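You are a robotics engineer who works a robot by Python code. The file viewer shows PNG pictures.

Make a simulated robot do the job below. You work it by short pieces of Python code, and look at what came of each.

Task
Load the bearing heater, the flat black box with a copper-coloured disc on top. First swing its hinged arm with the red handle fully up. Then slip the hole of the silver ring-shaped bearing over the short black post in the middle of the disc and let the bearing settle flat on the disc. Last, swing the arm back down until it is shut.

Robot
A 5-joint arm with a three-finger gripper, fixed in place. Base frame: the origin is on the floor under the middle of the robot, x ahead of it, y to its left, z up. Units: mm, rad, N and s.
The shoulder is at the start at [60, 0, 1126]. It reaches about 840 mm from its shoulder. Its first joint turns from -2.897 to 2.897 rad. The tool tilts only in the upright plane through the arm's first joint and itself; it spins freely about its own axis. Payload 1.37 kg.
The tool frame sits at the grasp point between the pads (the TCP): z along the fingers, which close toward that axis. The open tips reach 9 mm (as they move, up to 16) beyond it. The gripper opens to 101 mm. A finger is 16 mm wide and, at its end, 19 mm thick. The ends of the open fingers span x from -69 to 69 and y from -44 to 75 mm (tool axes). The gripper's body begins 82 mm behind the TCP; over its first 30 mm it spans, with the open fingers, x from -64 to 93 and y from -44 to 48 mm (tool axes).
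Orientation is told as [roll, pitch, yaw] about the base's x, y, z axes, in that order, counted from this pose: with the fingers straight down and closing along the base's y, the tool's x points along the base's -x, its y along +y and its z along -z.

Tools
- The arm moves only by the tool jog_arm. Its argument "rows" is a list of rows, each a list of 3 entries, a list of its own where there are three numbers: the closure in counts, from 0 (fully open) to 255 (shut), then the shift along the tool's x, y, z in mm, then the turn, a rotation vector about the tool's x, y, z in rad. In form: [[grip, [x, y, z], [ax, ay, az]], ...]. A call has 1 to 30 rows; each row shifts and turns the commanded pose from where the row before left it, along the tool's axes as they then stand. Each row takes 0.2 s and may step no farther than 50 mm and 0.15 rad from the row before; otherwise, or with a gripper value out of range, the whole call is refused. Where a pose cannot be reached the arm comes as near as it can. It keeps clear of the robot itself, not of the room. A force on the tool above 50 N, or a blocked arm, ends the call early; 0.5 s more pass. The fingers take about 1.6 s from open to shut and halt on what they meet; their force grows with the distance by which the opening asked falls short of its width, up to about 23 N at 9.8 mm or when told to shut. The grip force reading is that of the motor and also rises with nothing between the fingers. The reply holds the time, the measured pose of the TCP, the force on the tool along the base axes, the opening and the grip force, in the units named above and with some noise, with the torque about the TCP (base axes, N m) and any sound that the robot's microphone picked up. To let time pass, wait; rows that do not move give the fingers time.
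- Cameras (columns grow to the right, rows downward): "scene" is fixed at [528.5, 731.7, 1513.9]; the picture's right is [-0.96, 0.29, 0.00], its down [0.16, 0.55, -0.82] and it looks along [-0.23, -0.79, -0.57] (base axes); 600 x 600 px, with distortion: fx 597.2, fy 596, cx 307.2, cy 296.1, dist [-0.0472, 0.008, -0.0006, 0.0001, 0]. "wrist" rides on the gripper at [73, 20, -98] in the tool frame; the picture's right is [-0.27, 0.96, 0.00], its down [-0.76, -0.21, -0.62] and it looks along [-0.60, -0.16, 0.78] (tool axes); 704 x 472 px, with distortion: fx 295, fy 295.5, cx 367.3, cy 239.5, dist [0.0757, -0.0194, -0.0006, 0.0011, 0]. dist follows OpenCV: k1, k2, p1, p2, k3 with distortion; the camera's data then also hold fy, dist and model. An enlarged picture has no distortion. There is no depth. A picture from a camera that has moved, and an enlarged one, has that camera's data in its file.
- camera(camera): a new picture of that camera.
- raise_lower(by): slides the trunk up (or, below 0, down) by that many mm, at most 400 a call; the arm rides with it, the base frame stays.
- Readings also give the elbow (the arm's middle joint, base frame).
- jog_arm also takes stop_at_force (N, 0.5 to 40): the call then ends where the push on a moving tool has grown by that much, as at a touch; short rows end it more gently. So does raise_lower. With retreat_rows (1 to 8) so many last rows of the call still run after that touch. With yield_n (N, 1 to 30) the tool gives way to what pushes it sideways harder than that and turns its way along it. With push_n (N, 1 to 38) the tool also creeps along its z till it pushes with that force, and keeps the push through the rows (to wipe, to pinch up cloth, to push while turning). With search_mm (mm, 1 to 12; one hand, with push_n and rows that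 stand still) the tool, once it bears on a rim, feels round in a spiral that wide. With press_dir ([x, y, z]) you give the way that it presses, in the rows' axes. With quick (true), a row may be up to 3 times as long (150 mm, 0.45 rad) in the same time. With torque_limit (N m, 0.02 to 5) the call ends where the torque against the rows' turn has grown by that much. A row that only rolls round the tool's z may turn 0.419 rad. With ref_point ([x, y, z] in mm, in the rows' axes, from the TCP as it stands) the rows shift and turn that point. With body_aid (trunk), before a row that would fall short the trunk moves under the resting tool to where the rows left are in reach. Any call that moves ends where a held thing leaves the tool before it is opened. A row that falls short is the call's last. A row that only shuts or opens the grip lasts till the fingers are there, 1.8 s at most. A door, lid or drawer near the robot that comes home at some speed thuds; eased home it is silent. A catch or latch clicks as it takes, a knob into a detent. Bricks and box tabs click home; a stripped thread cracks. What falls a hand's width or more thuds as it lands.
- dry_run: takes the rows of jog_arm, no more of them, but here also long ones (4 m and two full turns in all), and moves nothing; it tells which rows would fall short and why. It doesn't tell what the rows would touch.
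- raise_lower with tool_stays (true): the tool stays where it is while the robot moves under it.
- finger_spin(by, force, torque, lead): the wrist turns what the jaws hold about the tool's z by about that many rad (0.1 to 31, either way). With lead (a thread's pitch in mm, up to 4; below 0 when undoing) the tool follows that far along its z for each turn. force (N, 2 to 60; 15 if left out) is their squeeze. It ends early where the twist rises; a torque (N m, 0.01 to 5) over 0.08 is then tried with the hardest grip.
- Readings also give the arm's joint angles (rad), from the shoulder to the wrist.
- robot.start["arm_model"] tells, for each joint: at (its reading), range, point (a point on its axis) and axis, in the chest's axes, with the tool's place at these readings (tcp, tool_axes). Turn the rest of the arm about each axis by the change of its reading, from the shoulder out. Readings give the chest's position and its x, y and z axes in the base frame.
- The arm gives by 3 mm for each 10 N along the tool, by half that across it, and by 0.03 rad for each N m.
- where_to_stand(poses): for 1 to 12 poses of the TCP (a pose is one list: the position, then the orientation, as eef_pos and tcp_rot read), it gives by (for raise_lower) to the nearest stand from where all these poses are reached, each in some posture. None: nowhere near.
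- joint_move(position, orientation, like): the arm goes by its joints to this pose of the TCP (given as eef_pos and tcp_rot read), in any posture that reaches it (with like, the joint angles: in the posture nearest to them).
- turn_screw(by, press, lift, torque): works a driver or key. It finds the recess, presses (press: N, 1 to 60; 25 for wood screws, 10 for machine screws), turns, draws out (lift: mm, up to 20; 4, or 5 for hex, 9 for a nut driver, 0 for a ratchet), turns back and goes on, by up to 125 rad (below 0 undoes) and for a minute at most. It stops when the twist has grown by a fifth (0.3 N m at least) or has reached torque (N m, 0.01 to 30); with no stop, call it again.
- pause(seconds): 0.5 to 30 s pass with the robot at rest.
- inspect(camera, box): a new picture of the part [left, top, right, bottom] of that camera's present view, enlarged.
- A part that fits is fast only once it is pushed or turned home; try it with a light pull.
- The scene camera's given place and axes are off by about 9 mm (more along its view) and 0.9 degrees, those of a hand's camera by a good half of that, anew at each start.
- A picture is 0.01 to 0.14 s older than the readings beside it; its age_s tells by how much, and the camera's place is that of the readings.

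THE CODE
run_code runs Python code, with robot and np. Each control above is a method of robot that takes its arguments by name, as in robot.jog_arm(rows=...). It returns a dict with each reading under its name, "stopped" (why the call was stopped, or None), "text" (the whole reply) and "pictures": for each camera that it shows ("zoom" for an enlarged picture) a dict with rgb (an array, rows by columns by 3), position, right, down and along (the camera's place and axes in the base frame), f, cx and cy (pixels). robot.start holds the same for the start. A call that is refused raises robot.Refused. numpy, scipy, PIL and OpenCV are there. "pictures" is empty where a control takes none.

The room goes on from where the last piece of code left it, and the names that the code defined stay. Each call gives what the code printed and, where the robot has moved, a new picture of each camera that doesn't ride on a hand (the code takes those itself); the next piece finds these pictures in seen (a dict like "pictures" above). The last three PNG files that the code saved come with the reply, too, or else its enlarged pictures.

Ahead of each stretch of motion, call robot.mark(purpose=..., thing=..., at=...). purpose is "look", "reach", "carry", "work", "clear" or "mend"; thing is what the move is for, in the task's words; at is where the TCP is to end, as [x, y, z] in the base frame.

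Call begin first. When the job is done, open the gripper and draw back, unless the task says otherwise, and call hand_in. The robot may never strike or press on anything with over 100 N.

Request:
begin()

```text
The code runs in /workdir/runs/start0.
time_s: 0.0
eef_pos: [249.7, 251.5, 1276.2]
tcp_rot: [-0.003, -0.001, 0.001]
ft_force: [-0.4, 0.1, -0.1]
wrist_torque: [0.0, 0.0, 0.02]
gripper_width: 98.4
gripper_force: 0.0
joint angles: [-0.918, 0.056, 0.0, 1.456, 0.0, 1.63, 0.918]
elbow: [91.8, 44.0, 1460.1]
trunk travel left (down, up): [-525.0, 65.0]
chest position: [-1.2, 1.4, 1125.0]
chest axes: [[1.0, -0.0004, 0.0007], [0.0004, 1.0, -0.0012], [-0.0007, 0.0012, 1.0]]
at 0 s; pictures: scene
```

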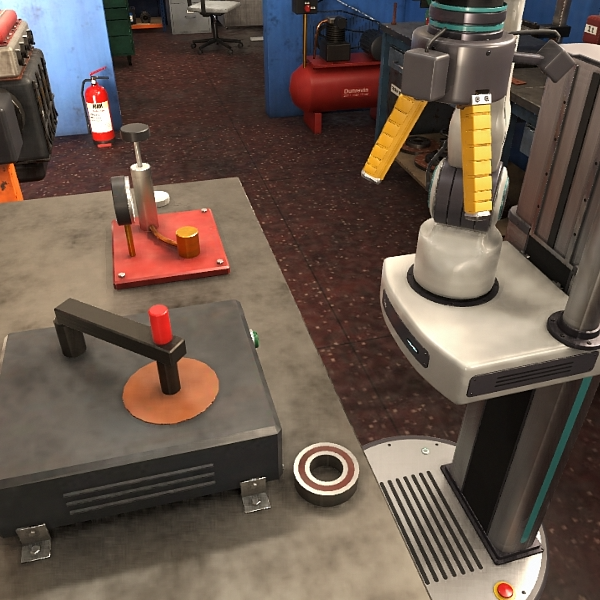

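```python
import json
s=robot.start
for k,v in s.items():
    if k!='pictures': print(k, v)
for k,v in s['pictures'].items():
    print(k,{a:b for a,b in v.items() if a!='rgb'})
r=robot.camera(camera='wrist')
from PIL import Image
w=r['pictures']['wrist']
print({a:b for a,b in w.items() if a!='rgb'})
Image.fromarray(w['rgb']).save('w0.png')
r=robot.inspect(camera='scene',box=[30,270,250,490])
z1=r['pictures']['zoom'];print({a:b for a,b in z1.items() if a!='rgb'},z1['rgb'].shape)
Image.fromarray(z1['rgb']).save('z1.png')
r=robot.inspect(camera='scene',box=[270,420,380,530])
z2=r['pictures']['zoom'];print({a:b for a,b in z2.items() if a!='rgb'})
Image.fromarray(z2['rgb']).save('z2.png')
```

```text
stopped None
text time_s: 0.0
eef_pos: [249.7, 251.5, 1276.2]
tcp_rot: [-0.003, -0.001, 0.001]
ft_force: [-0.4, 0.1, -0.1]
wrist_torque: [0.0, 0.0, 0.02]
gripper_width: 98.4
gripper_force: 0.0
joint angles: [-0.918, 0.056, 0.0, 1.456, 0.0, 1.63, 0.918]
elbow: [91.8, 44.0, 1460.1]
trunk travel left (down, up): [-525.0, 65.0]
chest position: [-1.2, 1.4, 1125.0]
chest axes: [[1.0, -0.0004, 0.0007], [0.0004, 1.0, -0.0012], [-0.0007, 0.0012, 1.0]]
time_s 0.0
eef_pos [249.7, 251.5, 1276.2]
tcp_rot [-0.003, -0.001, 0.001]
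ft_force [-0.4, 0.1, -0.1]
wrist_torque [0.0, 0.0, 0.02]
gripper_width 98.4
gripper_force 0.0
joint angles [-0.918, 0.056, 0.0, 1.456, 0.0, 1.63, 0.918]
elbow [91.8, 44.0, 1460.1]
trunk travel left (down, up) [-525.0, 65.0]
chest position [-1.2, 1.4, 1125.0]
chest axes [[1.0, -0.0004, 0.0007], [0.0004, 1.0, -0.0012], [-0.0007, 0.0012, 1.0]]
arm_model {'at': [-0.91804, 0.05585, 0.0, 1.45578, 0.0, 1.62961, 0.91839], 'range': [[-2.86234, 2.86234], [-1.46608, 2.05949], [0.0, 0.0], [0.03491, 2.56563], [0.0, 0.0], [-2.00713, 2.00713], [-3.00197, 3.00197]], 'point': [[60.7, -1.2, -156.3], [60.8, -1.4, 0.0], [64.3, 3.0, 101.2], [93.7, 41.0, 335.3], [143.6, 106.1, 375.3], [252.1, 248.0, 386.0], [252.1, 248.1, 316.0]], 'axis': [[-0.0007, 0.0012, -1.0], [-0.7944, 0.6074, 0.0013], [0.0, 0.0, 0.0], [-0.7944, 0.6074, 0.0013], [0.0, 0.0, 0.0], [-0.7944, 0.6074, 0.0013], [-0.0006, 0.0014, -1.0]], 'slides': [False, False, False, False, False, False, False], 'tcp': [252.0, 248.4, 151.1], 'tool_axes': [[-1.0, 0.0004, 0.0006], [0.0004, 1.0, 0.0014], [-0.0006, 0.0014, -1.0]]}
scene {'position': array([ 528.5,  731.7, 1513.9]), 'right': array([-0.9584,  0.2853,  0.    ]), 'down': array([ 0.163 ,  0.5476, -0.8207]), 'along': array([-0.2342, -0.7866, -0.5713]), 'f': 597.2, 'cx': 307.2, 'cy': 296.1, 'fy': 596.0, 'dist': array([-0.0472,  0.008 , -0.0006,  0.0001,  0.    ]), 'model': 'radial', 'age_s': 0.031}
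wrist {'position': array([ 177.1,  270.5, 1376. ]), 'right': array([ 0.2641,  0.9645, -0.002 ]), 'down': array([ 0.7567, -0.206 ,  0.6205]), 'along': array([ 0.5979, -0.1654, -0.7843]), 'f': 295.0, 'cx': 367.3, 'cy': 239.5, 'fy': 295.5, 'dist': array([ 0.0757, -0.0194, -0.0006,  0.0011,  0.    ]), 'model': 'radial', 'age_s': 0.029}
{'position': array([ 177.1,  270.5, 1376. ]), 'right': array([ 0.2641,  0.9645, -0.002 ]), 'down': array([ 0.7567, -0.206 ,  0.6205]), 'along': array([ 0.5979, -0.1654, -0.7843]), 'f': 295.0, 'cx': 367.3, 'cy': 239.5, 'fy': 295.5, 'dist': array([ 0.0757, -0.0194, -0.0006,  0.0011,  0.    ]), 'model': 'radial', 'age_s': 0.029}
{'position': array([ 528.5,  731.7, 1513.9]), 'right': array([-0.9584,  0.2853,  0.    ]), 'down': array([ 0.163 ,  0.5476, -0.8207]), 'along': array([-0.2342, -0.7866, -0.5713]), 'f': 1597.5, 'cx': 752.9, 'cy': 71.1, 'age_s': 0.031} (600, 600, 3)
{'position': array([ 528.5,  731.7, 1513.9]), 'right': array([-0.9584,  0.2853,  0.    ]), 'down': array([ 0.163 ,  0.5476, -0.8207]), 'along': array([-0.2342, -0.7866, -0.5713]), 'f': 3201.0, 'cx': 203.8, 'cy': -667.2, 'age_s': 0.031}
at 0 s; pictures: w0.png, z1.png, z2.png
```

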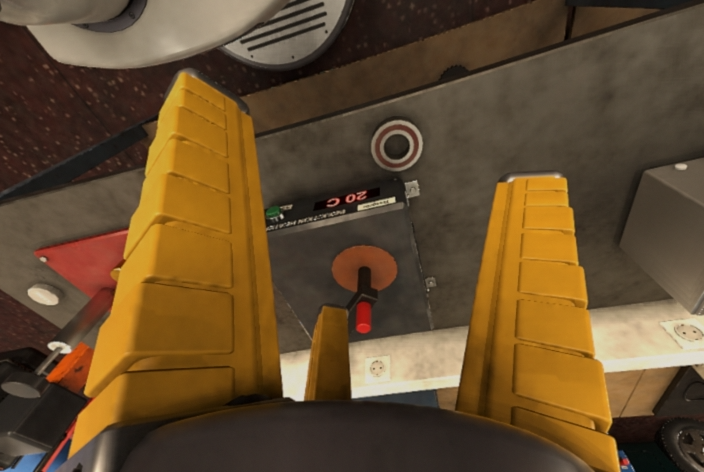

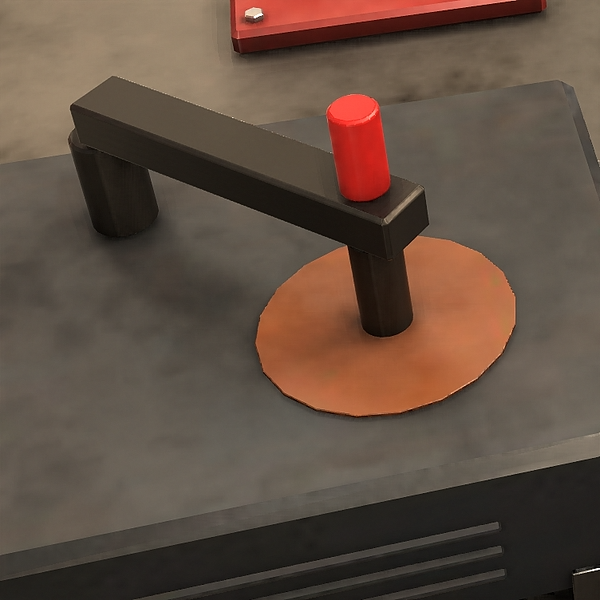

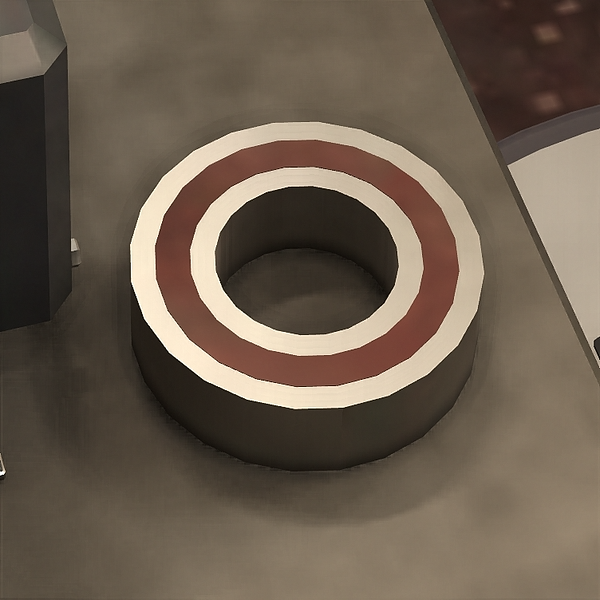

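```python
r=robot.inspect(camera='wrist',box=[310,230,430,350])
wz1=r['pictures']['zoom'];print({a:b for a,b in wz1.items() if a!='rgb'},wz1['rgb'].shape)
Image.fromarray(wz1['rgb']).save('wz1.png')
r=robot.inspect(camera='wrist',box=[340,100,440,200])
wz2=r['pictures']['zoom'];print({a:b for a,b in wz2.items() if a!='rgb'},wz2['rgb'].shape)
Image.fromarray(wz2['rgb']).save('wz2.png')
r=robot.inspect(camera='scene',box=[40,280,140,380])
z3=r['pictures']['zoom'];print({a:b for a,b in z3.items() if a!='rgb'})
Image.fromarray(z3['rgb']).save('z3.png')
```

```text
{'position': array([ 177.1,  270.5, 1376. ]), 'right': array([ 0.2641,  0.9645, -0.002 ]), 'down': array([ 0.7567, -0.206 ,  0.6205]), 'along': array([ 0.5979, -0.1654, -0.7843]), 'f': 1176.3, 'cx': 341.4, 'cy': 37.8, 'age_s': 0.029} (474, 704, 3)
{'position': array([ 177.1,  270.5, 1376. ]), 'right': array([ 0.2641,  0.9645, -0.002 ]), 'down': array([ 0.7567, -0.206 ,  0.6205]), 'along': array([ 0.5979, -0.1654, -0.7843]), 'f': 1428.6, 'cx': 243.1, 'cy': 663.3, 'age_s': 0.029} (474, 704, 3)
{'position': array([ 528.5,  731.7, 1513.9]), 'right': array([-0.9584,  0.2853,  0.    ]), 'down': array([ 0.163 ,  0.5476, -0.8207]), 'along': array([-0.2342, -0.7866, -0.5713]), 'f': 3506.1, 'cx': 1585.0, 'cy': 97.8, 'age_s': 0.031}
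at 0 s; pictures: wz1.png, wz2.png, z3.png
```

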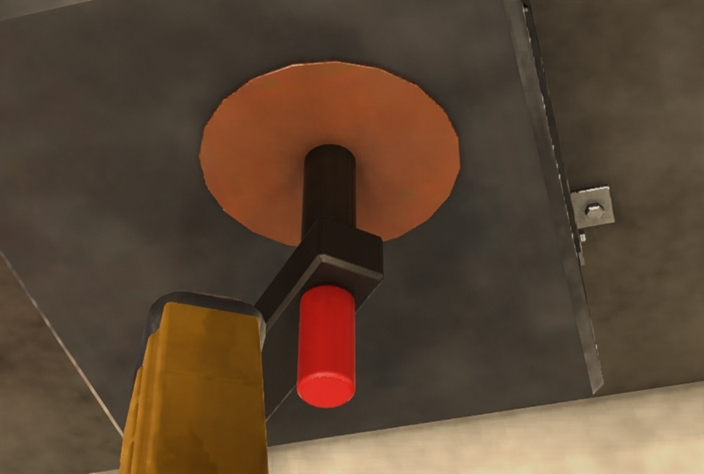

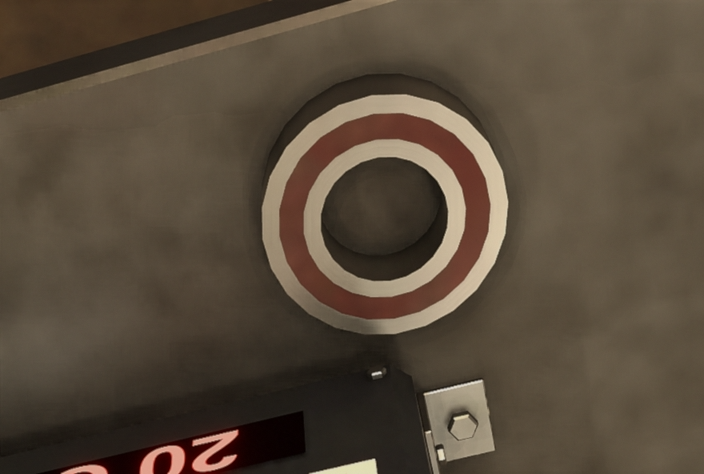

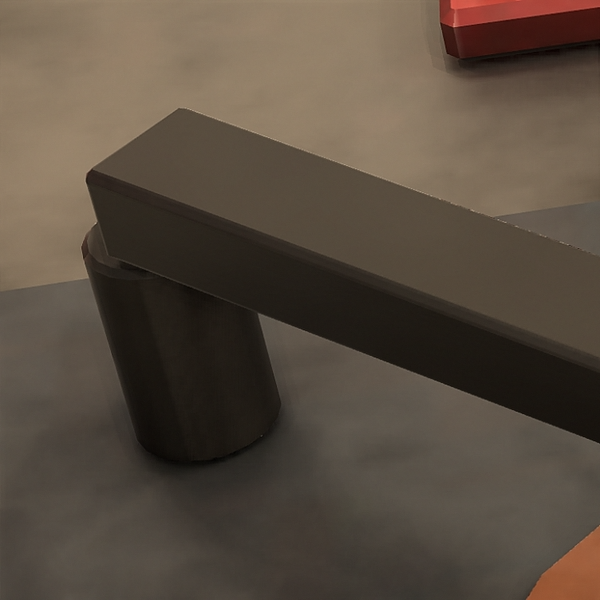

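```python
import cv2
def ray(c,u,v):
    if 'dist' in c and c['dist'] is not None:
        K=np.array([[c['f'],0,c['cx']],[0,c.get('fy',c['f']),c['cy']],[0,0,1.]])
        x,y=cv2.undistortPoints(np.array([[[u,v]]],float),K,np.array(c['dist'],float))[0,0]
    else:
        x=(u-c['cx'])/c['f'];y=(v-c['cy'])/c.get('fy',c['f'])
    d=x*np.array(c['right'])+y*np.array(c['down'])+np.array(c['along'])
    return np.array(c['position'],float),d/np.linalg.norm(d)
def tri(*obs):
    A=np.zeros((3,3));b=np.zeros(3);R=[]
    for c,u,v in obs:
        o,d=ray(c,u,v);M=np.eye(3)-np.outer(d,d);A+=M;b+=M@o;R.append((o,M))
    p=np.linalg.solve(A,b)
    return p.round(1),[round(float(np.linalg.norm(M@(p-o))),1) for o,M in R]
def onz(c,u,v,z):
    o,d=ray(c,u,v);return (o+d*(z-o[2])/d[2]).round(1)
def proj(c,p):
    q=np.array(p,float)-c['position'];x=q@c['right'];y=q@c['down'];z=q@c['along']
    x/=z;y/=z
    if 'dist' in c:
        k1,k2,p1,p2,k3=c['dist'];r2=x*x+y*y;f=1+k1*r2+k2*r2*r2
        x,y=x*f+2*p1*x*y+p2*(r2+2*x*x),y*f+p1*(r2+2*y*y)+2*p2*x*y
    return np.array([c['cx']+c['f']*x,c['cy']+c.get('fy',c['f'])*y])
S0=robot.start['pictures']['scene']
print('handle top',tri((z1,353,108),(wz1,326,389)))
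print('disc',tri((z1,386,321),(wz1,330,158)))
print('bearing top',tri((z2,307,258),(wz2,385,218)))
print('bolt1',tri((S0,257,501),(wz2,462,426)))
print('bolt2',tri((S0,35,549),(wz1,594,211)))
print('arm corner near top (z1 385,222)',tri((z1,385,222),(wz1,383,275)))
print('arm corner (z1 423,187)',tri((z1,423,187),(wz1,322,257)))
```

```text
handle top (array([ 534.2,  165.6, 1116.9]), [1.6, 1.6])
disc (array([535.8, 165.2, 994.2]), [2.2, 2.2])
bearing top (array([364.2, 267.4, 906.6]), [0.9, 0.9])
bolt1 (array([457.8, 279.3, 890.6]), [0.4, 0.4])
bolt2 (array([715.2, 276.8, 892.2]), [2.9, 2.9])
arm corner near top (z1 385,222) (array([ 529. ,  189.7, 1072.6]), [1.8, 1.8])
arm corner (z1 423,187) (array([ 511. ,  170.2, 1073.2]), [1.0, 1.0])
at 0 s; pictures: none, as the robot has not moved
```

```python
for n,(u,v) in dict(a=(71,106),b=(113,76),c=(385,222),d=(423,187)).items(): print(n,onz(z1,u,v,1073))
print('z3',onz(z3,88,172,1073),onz(z3,181,108,1073))
print('hinge post base',[onz(z3,u,v,992) for u,v in [(138,438),(281,408),(200,463)]])
print('disc edges',[onz(z1,u,v,994) for u,v in [(256,340),(516,305),(360,416),(440,238)]])
print('disc edges w',[onz(wz1,u,v,994) for u,v in [(200,155),(460,155),(330,62)]])
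print('post',[onz(z1,u,v,994) for u,v in [(361,322),(413,317),(388,337)]],[onz(wz1,u,v,994) for u,v in [(305,160),(355,160),(330,144)]])
print('bearing',[onz(z2,u,v,906.6) for u,v in [(130,262),(484,262),(305,122),(300,409),(215,260),(399,260)]])
print('bearing w',[onz(wz2,u,v,906.6) for u,v in [(262,222),(508,205),(385,95),(385,335),(322,222),(447,215)]])
print('handle',[onz(z1,u,v,1117) for u,v in [(326,110),(380,106)]],[onz(wz1,u,v,1117) for u,v in [(297,389),(355,389)]])
for z in (875,880,885,890): print(z,onz(z2,305,471,z),onz(wz2,390,73,z), onz(z2,305,248,z))
print('box corners top', [onz(S0,u,v,992) for u,v in [(279,430),(239,301),(5,335),(0,482)]])
def crop(c,box,scale,fn,gain=1):
    im=Image.fromarray(np.clip(c['rgb']*float(gain),0,255).astype(np.uint8)).crop(box);im=im.resize((int(im.width*scale),int(im.height*scale)),Image.LANCZOS);im.save(fn)
crop(z3,(50,80,330,480),2,'a.png',2.5)
r=robot.inspect(camera='scene',box=[120,295,220,405])
z4=r['pictures']['zoom']
crop(z4,(0,0,600,600),1.3,'b.png',1.8)
```

```text
a [ 662.    60.9 1073. ]
b [ 643.9   40.8 1073. ]
c [ 529.8  187.7 1073. ]
d [ 511.4  168.5 1073. ]
z3 [ 662.2   60.  1073. ] [ 643.8   40.6 1073. ]
hinge post base [array([670.5,  49.2, 992. ]), array([639.3,  47.4, 992. ]), array([656.7,  62.4, 992. ])]
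disc edges [array([595.4, 157.8, 994. ]), array([477.2, 168.7, 994. ]), array([554. , 218.7, 994. ]), array([505.2, 110.3, 994. ])]
disc edges w [array([516.4, 110.8, 994. ]), array([547.1, 223.6, 994. ]), array([479.6, 181.9, 994. ])]
post [array([548.2, 159.5, 994. ]), array([524.6, 163.1, 994. ]), array([537.2, 173.1, 994. ])] [array([531.8, 155.5, 994. ]), array([537.7, 177.3, 994. ]), array([525.2, 169.1, 994. ])]
bearing [array([404.9, 255.9, 906.6]), array([325.4, 279.6, 906.6]), array([352.4, 227.3, 906.6]), array([379.3, 306. , 906.6]), array([385.6, 261. , 906.6]), array([344.3, 273.4, 906.6])]
bearing w [array([353.9, 227.7, 906.6]), array([369.9, 308.4, 906.6]), array([324.2, 276.1, 906.6]), array([405.1, 259.2, 906.6]), array([359.2, 247.2, 906.6]), array([367.9, 288.2, 906.6])]
handle [array([ 545.9,  161.5, 1117. ]), array([ 523.8,  165.1, 1117. ])] [array([ 529. ,  156.6, 1117. ]), array([ 534.6,  177.2, 1117. ])]
875 [375.6 300.3 875. ] [327.5 279.6 875. ] [355.8 239.4 875. ]
880 [376.8 303.6 880. ] [326.  279.5 880. ] [357.1 243.3 880. ]
885 [378. 307. 885.] [324.5 279.4 885. ] [358.5 247.1 885. ]
890 [379.2 310.4 890. ] [323.  279.3 890. ] [359.8 251.  890. ]
box corners top [array([423.5, 264.7, 992. ]), array([417.1,  -3.8, 992. ]), array([751.7, -16.1, 992. ]), array([728.7, 253.6, 992. ])]
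at 0 s; pictures: a.png, b.png
```

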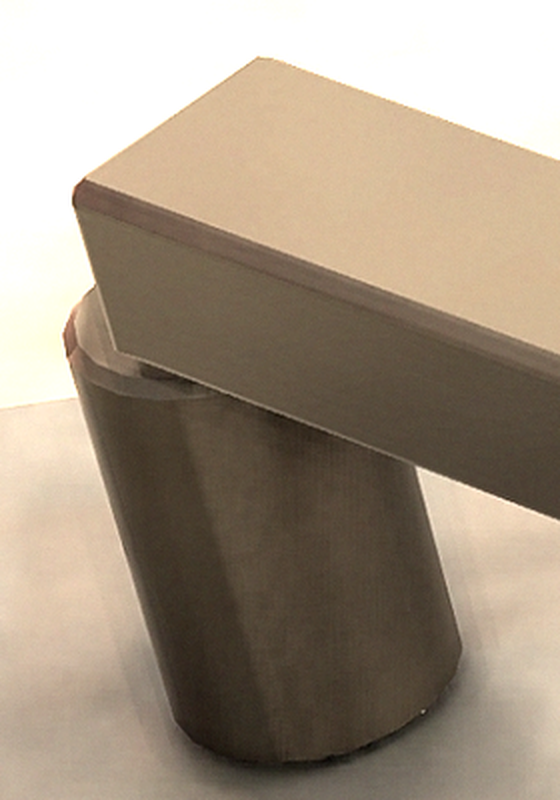

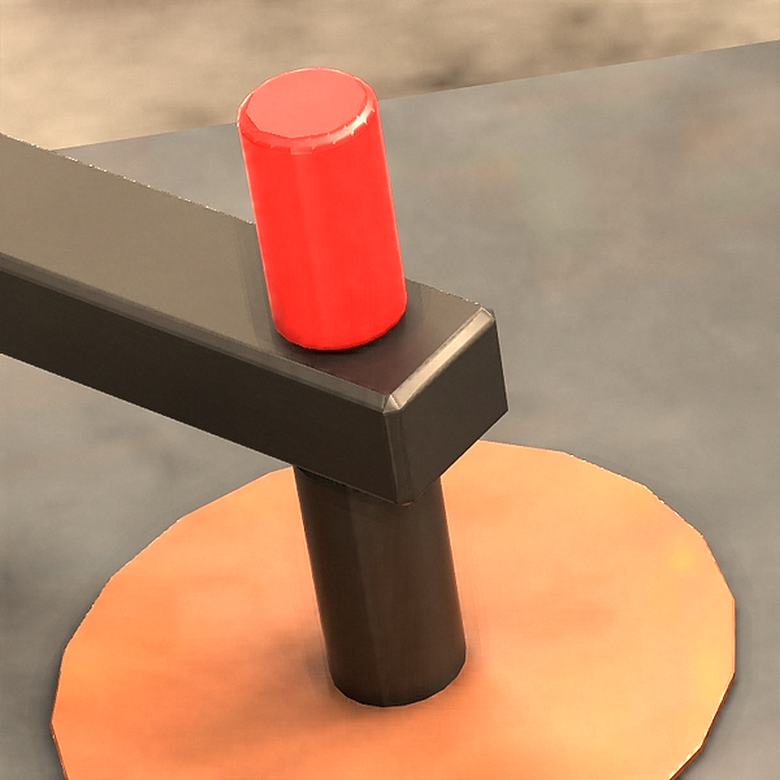

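```python
r=robot.inspect(camera='scene',box=[350,50,530,230])
zf=r['pictures']['zoom'];Image.fromarray(zf['rgb']).save('a.png')
r=robot.inspect(camera='wrist',box=[120,50,320,250])
wf1=r['pictures']['zoom'];Image.fromarray(wf1['rgb']).save('b.png')
r=robot.inspect(camera='wrist',box=[440,150,620,330])
wf2=r['pictures']['zoom'];Image.fromarray(wf2['rgb']).save('c.png')
```

```text
at 0 s; pictures: a.png, b.png, c.png
```

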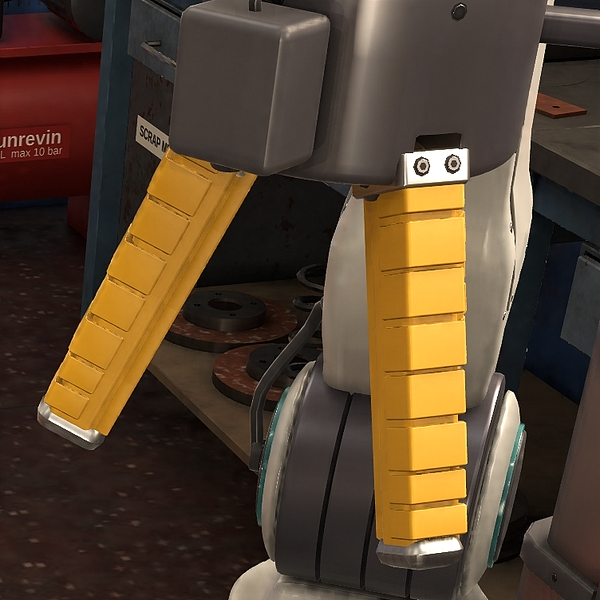

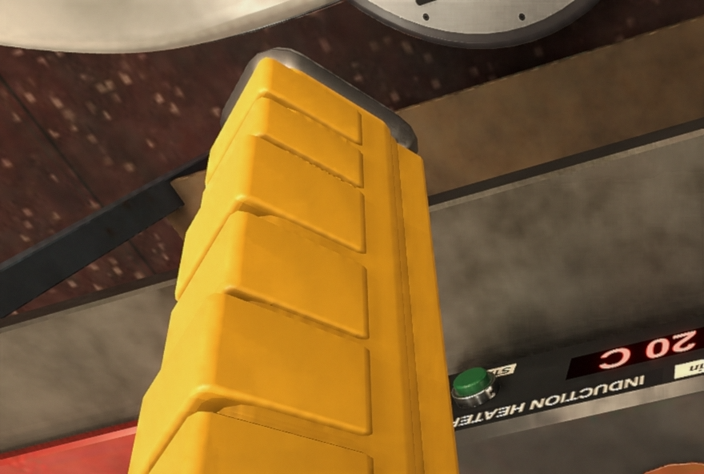

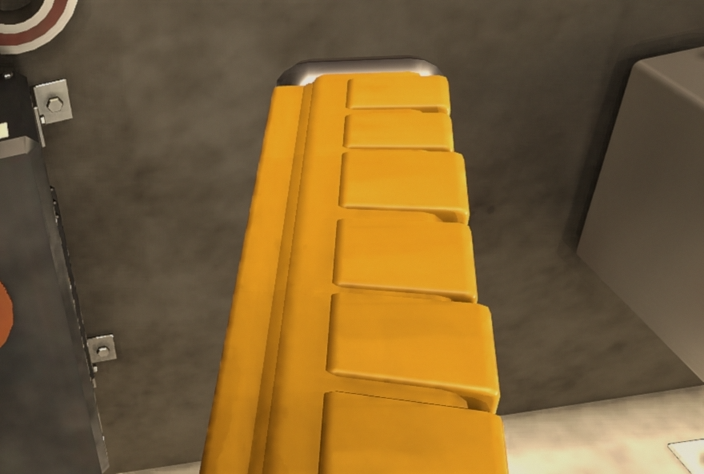

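```python
from scipy.spatial.transform import Rotation as Rot
R0=np.diag([-1.,1,-1])
def Rof(rpy): return Rot.from_euler('xyz',rpy).as_matrix()@R0
def rpyof(R): return Rot.from_matrix(R@R0.T).as_euler('xyz')
P=np.array(s['eef_pos']);Rt=Rof(s['tcp_rot'])
def totool(c,P,Rt):
    d=dict(c);d['position']=Rt.T@(c['position']-P)
    for k in('right','down','along'): d[k]=Rt.T@c[k]
    return d
def onplane(c,u,v,n,d0):
    o,d=ray(c,u,v);n=np.array(n,float);return (o+d*(d0-o@n)/(d@n)).round(1)
ct=totool(wf2,P,Rt);print(ct['position'])
for n,(u,v) in dict(padtip=(274,87),padmid=(240,280),padroot=(203,470),captip_in=(298,62),captip_out=(425,57),outtip=(448,78),outroot=(505,420)).items():
    print(n,onplane(ct,u,v,[1,0,0],8))
wt=totool(w,P,Rt)
print('pad low',onplane(wt,456,405,[1,0,0],8))
# finger 2 (+x,-y): side facing camera
ct=totool(wf1,P,Rt)
d2=np.array([.866,-.5,0]);n2=np.array([.5,.866,0])
for n,(u,v) in dict(padtip=(421,155),padroot=(457,470),captip_in=(408,122),captip_out=(280,48),outtip=(268,58)).items():
    p=onplane(ct,u,v,n2,8);print(n,round(p@d2,1),p[2])
p=onplane(wt,282,395,n2,8);print('low',p@d2,p[2])
# scene view of finger 3 (-x,-y)
ct=totool(zf,P,Rt);d3=np.array([-.866,-.5,0]);n3=np.array([-.5,.866,0])
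for n,(u,v) in dict(padtip=(107,433),padroot=(256,177),captip_in=(95,450),captip_out=(38,418),outroot=(168,150)).items():
    p=onplane(ct,u,v,n3,8);print(n,round(p@d3,1),p[2])
```

```text
[ 72.48112743  18.77288752 -99.92929931]
padtip [ 8.  52.   2.3]
padmid [  8.   36.1 -34.9]
padroot [  8.   26.1 -57.6]
captip_in [ 8.  57.1  7.6]
captip_out [ 8.  71.8  1.1]
outtip [ 8.  71.8 -5.2]
outroot [  8.   51.3 -57.3]
pad low [  8.   19.  -73.4]
padtip 59.2 -4.3
padroot 39.7 -50.7
captip_in 63.0 1.0
captip_out 77.0 -6.4
outtip 76.5 -10.4
low 28.504199999999997 -77.5
padtip 56.2 2.0
padroot 21.2 -76.6
captip_in 59.4 7.8
captip_out 77.2 -0.7
outroot 45.7 -82.2
at 0 s; pictures: none, as the robot has not moved
```

```python
for i in range(4):
    r=robot.camera(camera='wrist')
    print({k:v for k,v in r.items() if k not in('pictures','text')}, r['pictures']['wrist']['position'])
J1=np.array([59.6,0.1])
Z=np.array([0,0,1.])
def unit(v): v=np.array(v,float);return v/np.linalg.norm(v)
g_t=np.array([np.cos(np.pi/6),np.sin(np.pi/6),0]); e_t=np.array([-np.sin(np.pi/6),np.cos(np.pi/6),0])
def frame(p,beta,roll):
    # tool tilted outward by beta in the upright plane through J1 and p; roll 0: tool x toward robot/below
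    psi=np.arctan2(p[1]-J1[1],p[0]-J1[0])
    return Rot.from_euler('z',psi).as_matrix()@Rot.from_euler('y',-beta).as_matrix()@R0@Rot.from_euler('z',roll).as_matrix()
def decomp(p,R):
    psi=np.arctan2(p[1]-J1[1],p[0]-J1[0]);M=Rot.from_euler('z',-psi).as_matrix()@R
    beta=np.arctan2(M[0,2],-M[2,2]);N=frame(p,beta,0).T@R
    return beta,np.arctan2(N[1,0],N[0,0])
H=np.array([654.,49.5,1062.]);U=unit([535-654,165-49.5,0]);LH=165.5;HP=38.
PIN=15.6*g_t+np.array([0,0,-2.])
def pinch_pose(th,beta,back=0.):
    a=np.cos(th)*Z-np.sin(th)*U; b=np.cos(th)*U+np.sin(th)*Z
    q=H+LH*b+HP*a; p=q.copy()
    for i in range(8):
        F=frame(p,beta,0); al=F.T@a
        roll=np.arctan2(-al[1],-al[0])-np.pi/6
        R=frame(p,beta,roll); p=q-R@(PIN+np.array([0,0,back]))
    return p,beta,roll
def rows_from(p0,R0_,poses,grips):
    rows=[];p=np.array(p0,float);R=R0_.copy()
    for (pp,RR),g in zip(poses,grips):
        rows.append([int(round(g)),[float(x) for x in R.T@(pp-p)],[float(x) for x in Rot.from_matrix(R.T@RR).as_rotvec()]]);p=pp;R=RR
    return rows
print(decomp(P,Rt))
ps=[]
for th,be,bk in [(0,55,90),(0,55,0),(30,50,0),(60,46,0),(90,42,0),(100,42,0),(115,42,0)]:
    p,b,ro=pinch_pose(np.radians(th),np.radians(be),bk);print(th,p.round(1),np.degrees(ro).round(1));ps.append((p,frame(p,b,ro)))
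print(robot.dry_run(rows=rows_from(P,Rt,ps,[0]*len(ps)))['text'])
```

```text
{'stopped': None, 'taken': ''} [ 177.1  270.5 1376. ]
{'stopped': None, 'taken': ''} [ 177.1  270.5 1376. ]
{'stopped': None, 'taken': ''} [ 177.1  270.5 1376. ]
{'stopped': None, 'taken': ''} [ 177.1  270.5 1376. ]
(np.float64(-0.0017871553822280549), np.float64(0.9223631716420039))
0 [ 475.6  144.1 1163.3] -30.0
0 [ 545.2  168.2 1111.6] -30.0
30 [ 576.7  131.8 1187. ] -2.9
60 [ 628.9   74.9 1231.2] 12.8
90 [ 689.7   10.6 1232.2] 23.5
100 [ 708.7  -10.  1222.4] 28.3
115 [ 733.5  -38.1 1198.2] 39.1
would fall short: row 1, 2, 3 (row 1: the arm can't take that pose from this posture; short by 264.0 mm and 1.239 rad; another posture of the arm reaches the last pose; with body_aid the robot looks for a place from which the rows are in reach)
at 0 s; pictures: scene
```

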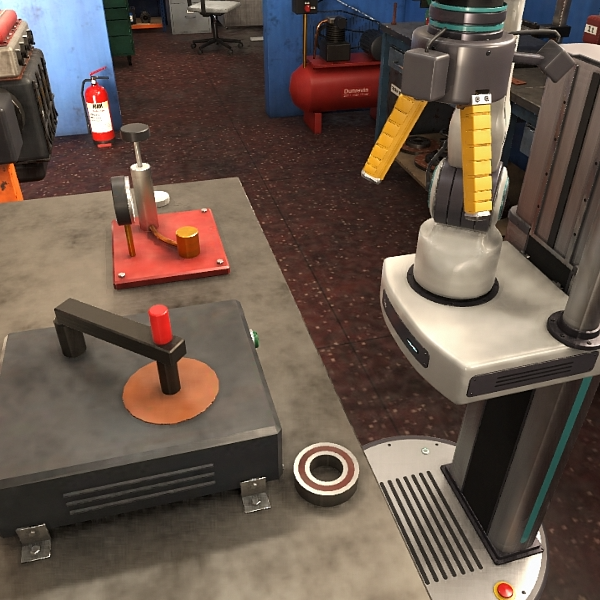

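```python
def ease(t): return t*t*(3-2*t)
def path(fn,n=None,vmax=40,wmax=0.13,easef=ease):
    # fn(s)->(p,beta,roll), s in 0..1
    for N in ([n] if n else range(2,31)):
        q=[fn(easef(i/N)) for i in range(N+1)]
        ps=[(np.array(p,float),frame(p,b,ro)) for p,b,ro in q]
        dv=max(np.linalg.norm(ps[i+1][0]-ps[i][0]) for i in range(N))
        dw=max(Rot.from_matrix(ps[i][1].T@ps[i+1][1]).magnitude() for i in range(N))
        if dv<=vmax and dw<=wmax: break
    return ps[1:]
def bez(pts,s):
    pts=[np.array(p,float) for p in pts]
    while len(pts)>1: pts=[a*(1-s)+b*s for a,b in zip(pts[:-1],pts[1:])]
    return pts[0]
def vec(p,b,ro): return np.r_[p,b,ro]
def unvec(v): return v[:3],v[3],v[4]
B0=np.radians(58);B1=np.radians(42)
def betaof(th): return B0+(B1-B0)*min(1,max(0,th/np.radians(90)))
b0,r0=decomp(P,Rt)
pre=vec(*pinch_pose(0,B0,85)); 
ctrl=vec(*pinch_pose(0,B0,150)); ctrl[2]+=25;ctrl[3]=0.6*B0;ctrl[4]=0.1
app=path(lambda s:unvec(bez([vec(P,b0,r0),ctrl,pre],s)))
print(len(app),[p.round() for p,_ in app[::3]])
print(robot.dry_run(rows=rows_from(P,Rt,app,[120]*len(app)))['text'])
rest=[]
for th,bk in [(0,40),(0,0)]+[(t,0) for t in range(10,121,10)]:
    p,b,ro=pinch_pose(np.radians(th),betaof(np.radians(th)),bk);rest.append((p,frame(p,b,ro)))
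allp=app[1::2]+[app[-1]]+rest
print(len(allp));print(robot.dry_run(rows=rows_from(P,Rt,allp,[120]*len(allp)))['text'])
```

```text
17 [array([ 253.,  249., 1275.]), array([ 296.,  219., 1260.]), array([ 362.,  179., 1232.]), array([ 421.,  151., 1201.]), array([ 460.,  142., 1174.]), array([ 475.,  144., 1158.])]
every row is in reach
23
every row is in reach
at 0 s; pictures: scene
```

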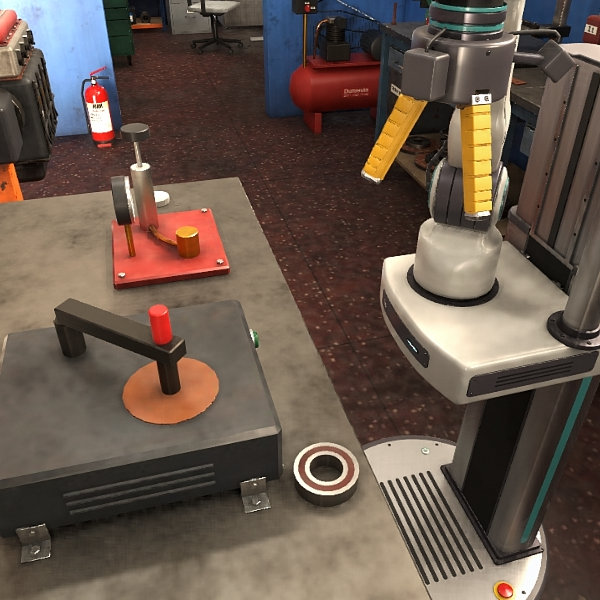

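```python
LOG=[]
CMD=[P.copy(),Rt.copy()]
def go(poses,grip,**kw):
    grips=grip if hasattr(grip,'__len__') else [grip]*len(poses)
    r=robot.jog_arm(rows=rows_from(CMD[0],CMD[1],poses,grips),**kw)
    LOG.append(r);print(r['text'])
    if r['stopped'] is None: CMD[0],CMD[1]=poses[-1][0].copy(),poses[-1][1].copy()
    else:
        print('STOPPED',r['stopped']);CMD[0],CMD[1]=np.array(r['eef_pos']),Rof(r['tcp_rot'])
    print('cmd',CMD[0].round(1),rpyof(CMD[1]).round(3))
    return r
def wpic(fn=None):
    c=robot.camera(camera='wrist')['pictures']['wrist']
    if fn: Image.fromarray(c['rgb']).save(fn)
    return c
def zoom(cam,box,fn=None):
    c=robot.inspect(camera=cam,box=[int(x) for x in box])['pictures']['zoom']
    if fn: Image.fromarray(c['rgb']).save(fn)
    return c
robot.mark(purpose='reach',thing='red handle of the hinged arm',at=[float(x) for x in pinch_pose(0,B0)[0].round()])
r1=go(app,[min(120,12*(i+1)) for i in range(len(app))])
w1=wpic('w1.png');print(w1['position'],w1['right'],w1['down'],w1['along'])
```

```text
time_s: 4.5
eef_pos: [477.6, 143.9, 1157.2]
tcp_rot: [-0.673, -0.827, 1.155]
ft_force: [0.0, 0.1, -0.8]
wrist_torque: [0.03, 0.01, -0.02]
gripper_width: 52.7
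gripper_force: 3.0
joint angles: [-0.33, 0.04, 0.0, 2.41, 0.0, -0.319, -0.52]
elbow: [107.3, 15.3, 1462.8]
joints allow a turn about the tool's z of: [3.491, -2.443]
trunk travel left (down, up): [-525.0, 65.0]
chest position: [-1.0, 1.0, 1125.0]
chest axes: [[1.0, 0.0, 0.0005], [0.0, 1.0, -0.0009], [-0.0005, 0.0009, 1.0]]
cmd [ 476.5  144.4 1157.2] [-0.675 -0.825  1.161]
[ 368.8   86.2 1148.5] [-0.439   0.8729 -0.213 ] [-0.1805  0.1465  0.9726] [0.8802 0.4654 0.0932]
at 4 s; pictures: scene, w1.png
```

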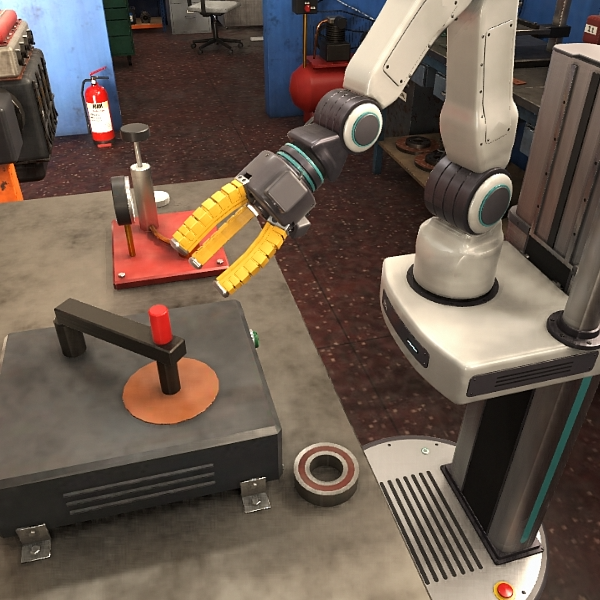

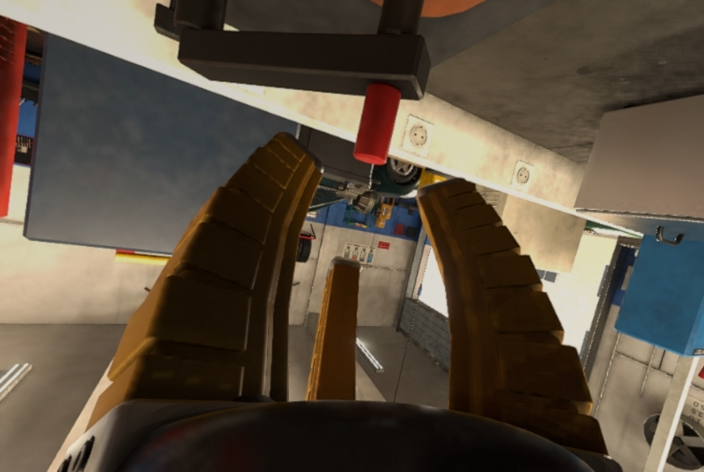

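```python
wa=zoom('wrist',[140,0,460,215]);crop(wa,(0,0,704,474),1.5,'a.png',1.8)
wb=zoom('wrist',[260,70,500,290]);crop(wb,(0,0,704,474),1.5,'b.png',1.6)
sa=zoom('scene',[160,165,300,305]);crop(sa,(0,0,600,600),1.5,'c.png',1.0)
for c in (wa,wb,sa): print(c['f'],c['cx'],c['cy'],c['rgb'].shape)
```

```text
666.2 496.4 522.4 (474, 704, 3)
647.4 325.3 363.0 (474, 704, 3)
2542.8 630.1 561.6 (600, 600, 3)
at 4 s; pictures: a.png, b.png, c.png
```

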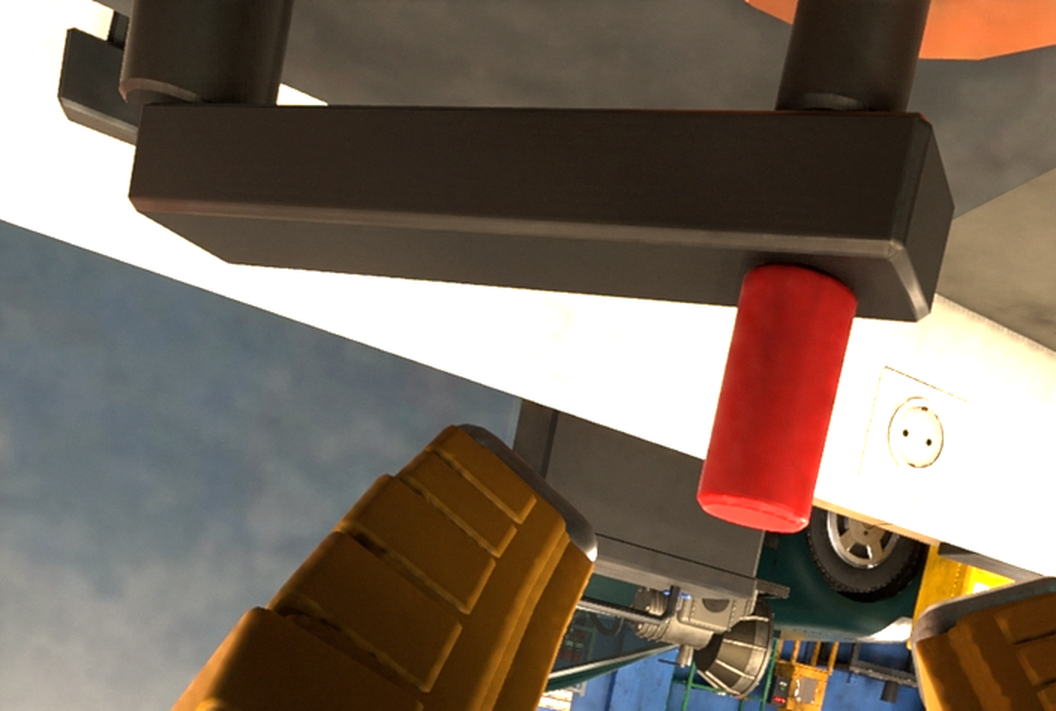

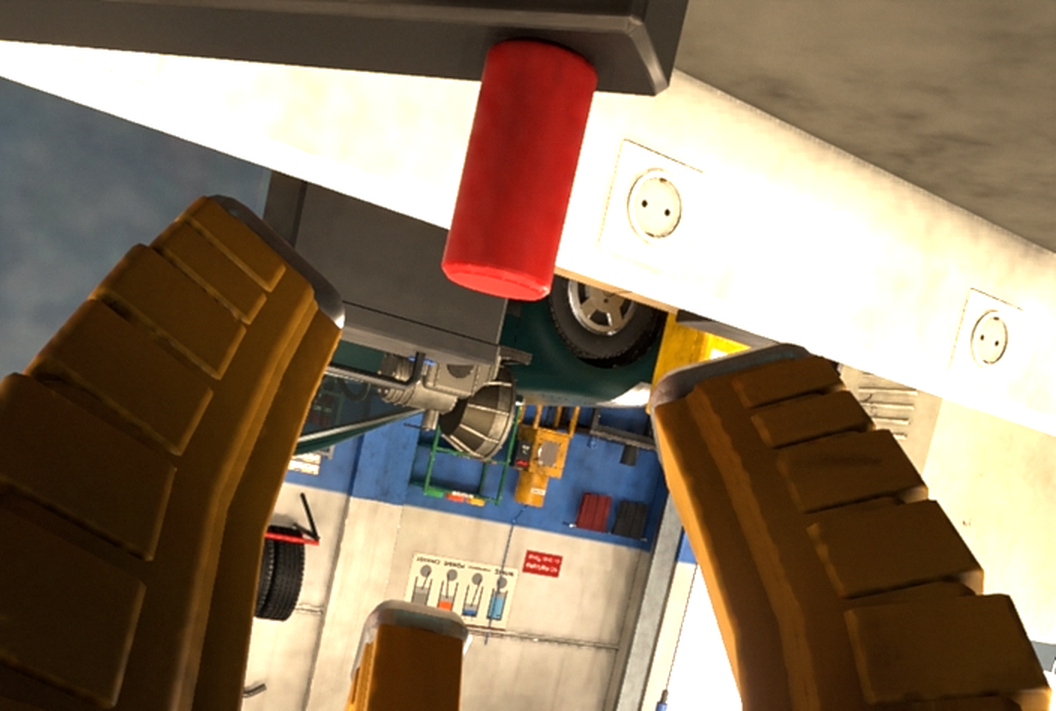

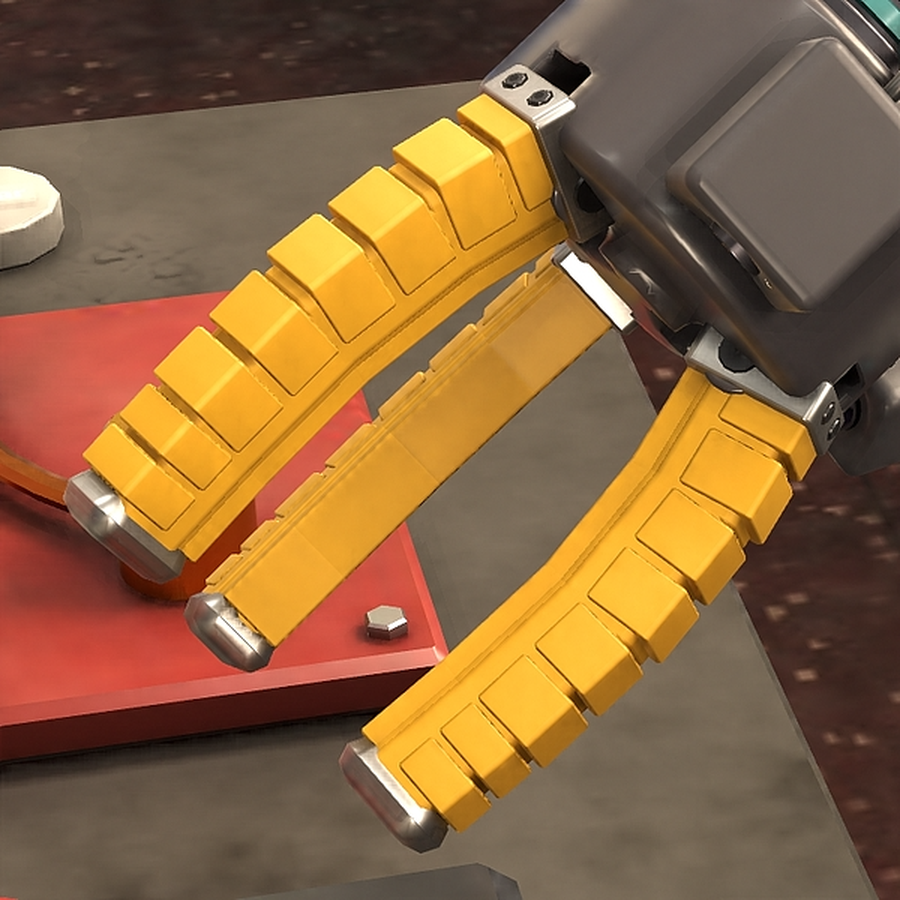

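```python
sb=zoom('scene',[165,225,245,305]);crop(sb,(0,0,600,600),1.5,'a.png',1.0)
wc=zoom('wrist',[290,130,450,290]);crop(wc,(100,0,604,474),2,'b.png',2.0)
crop(wz1,(130,200,430,430),3,'c.png',2.0)
```

```text
at 4 s; pictures: a.png, b.png, c.png
```

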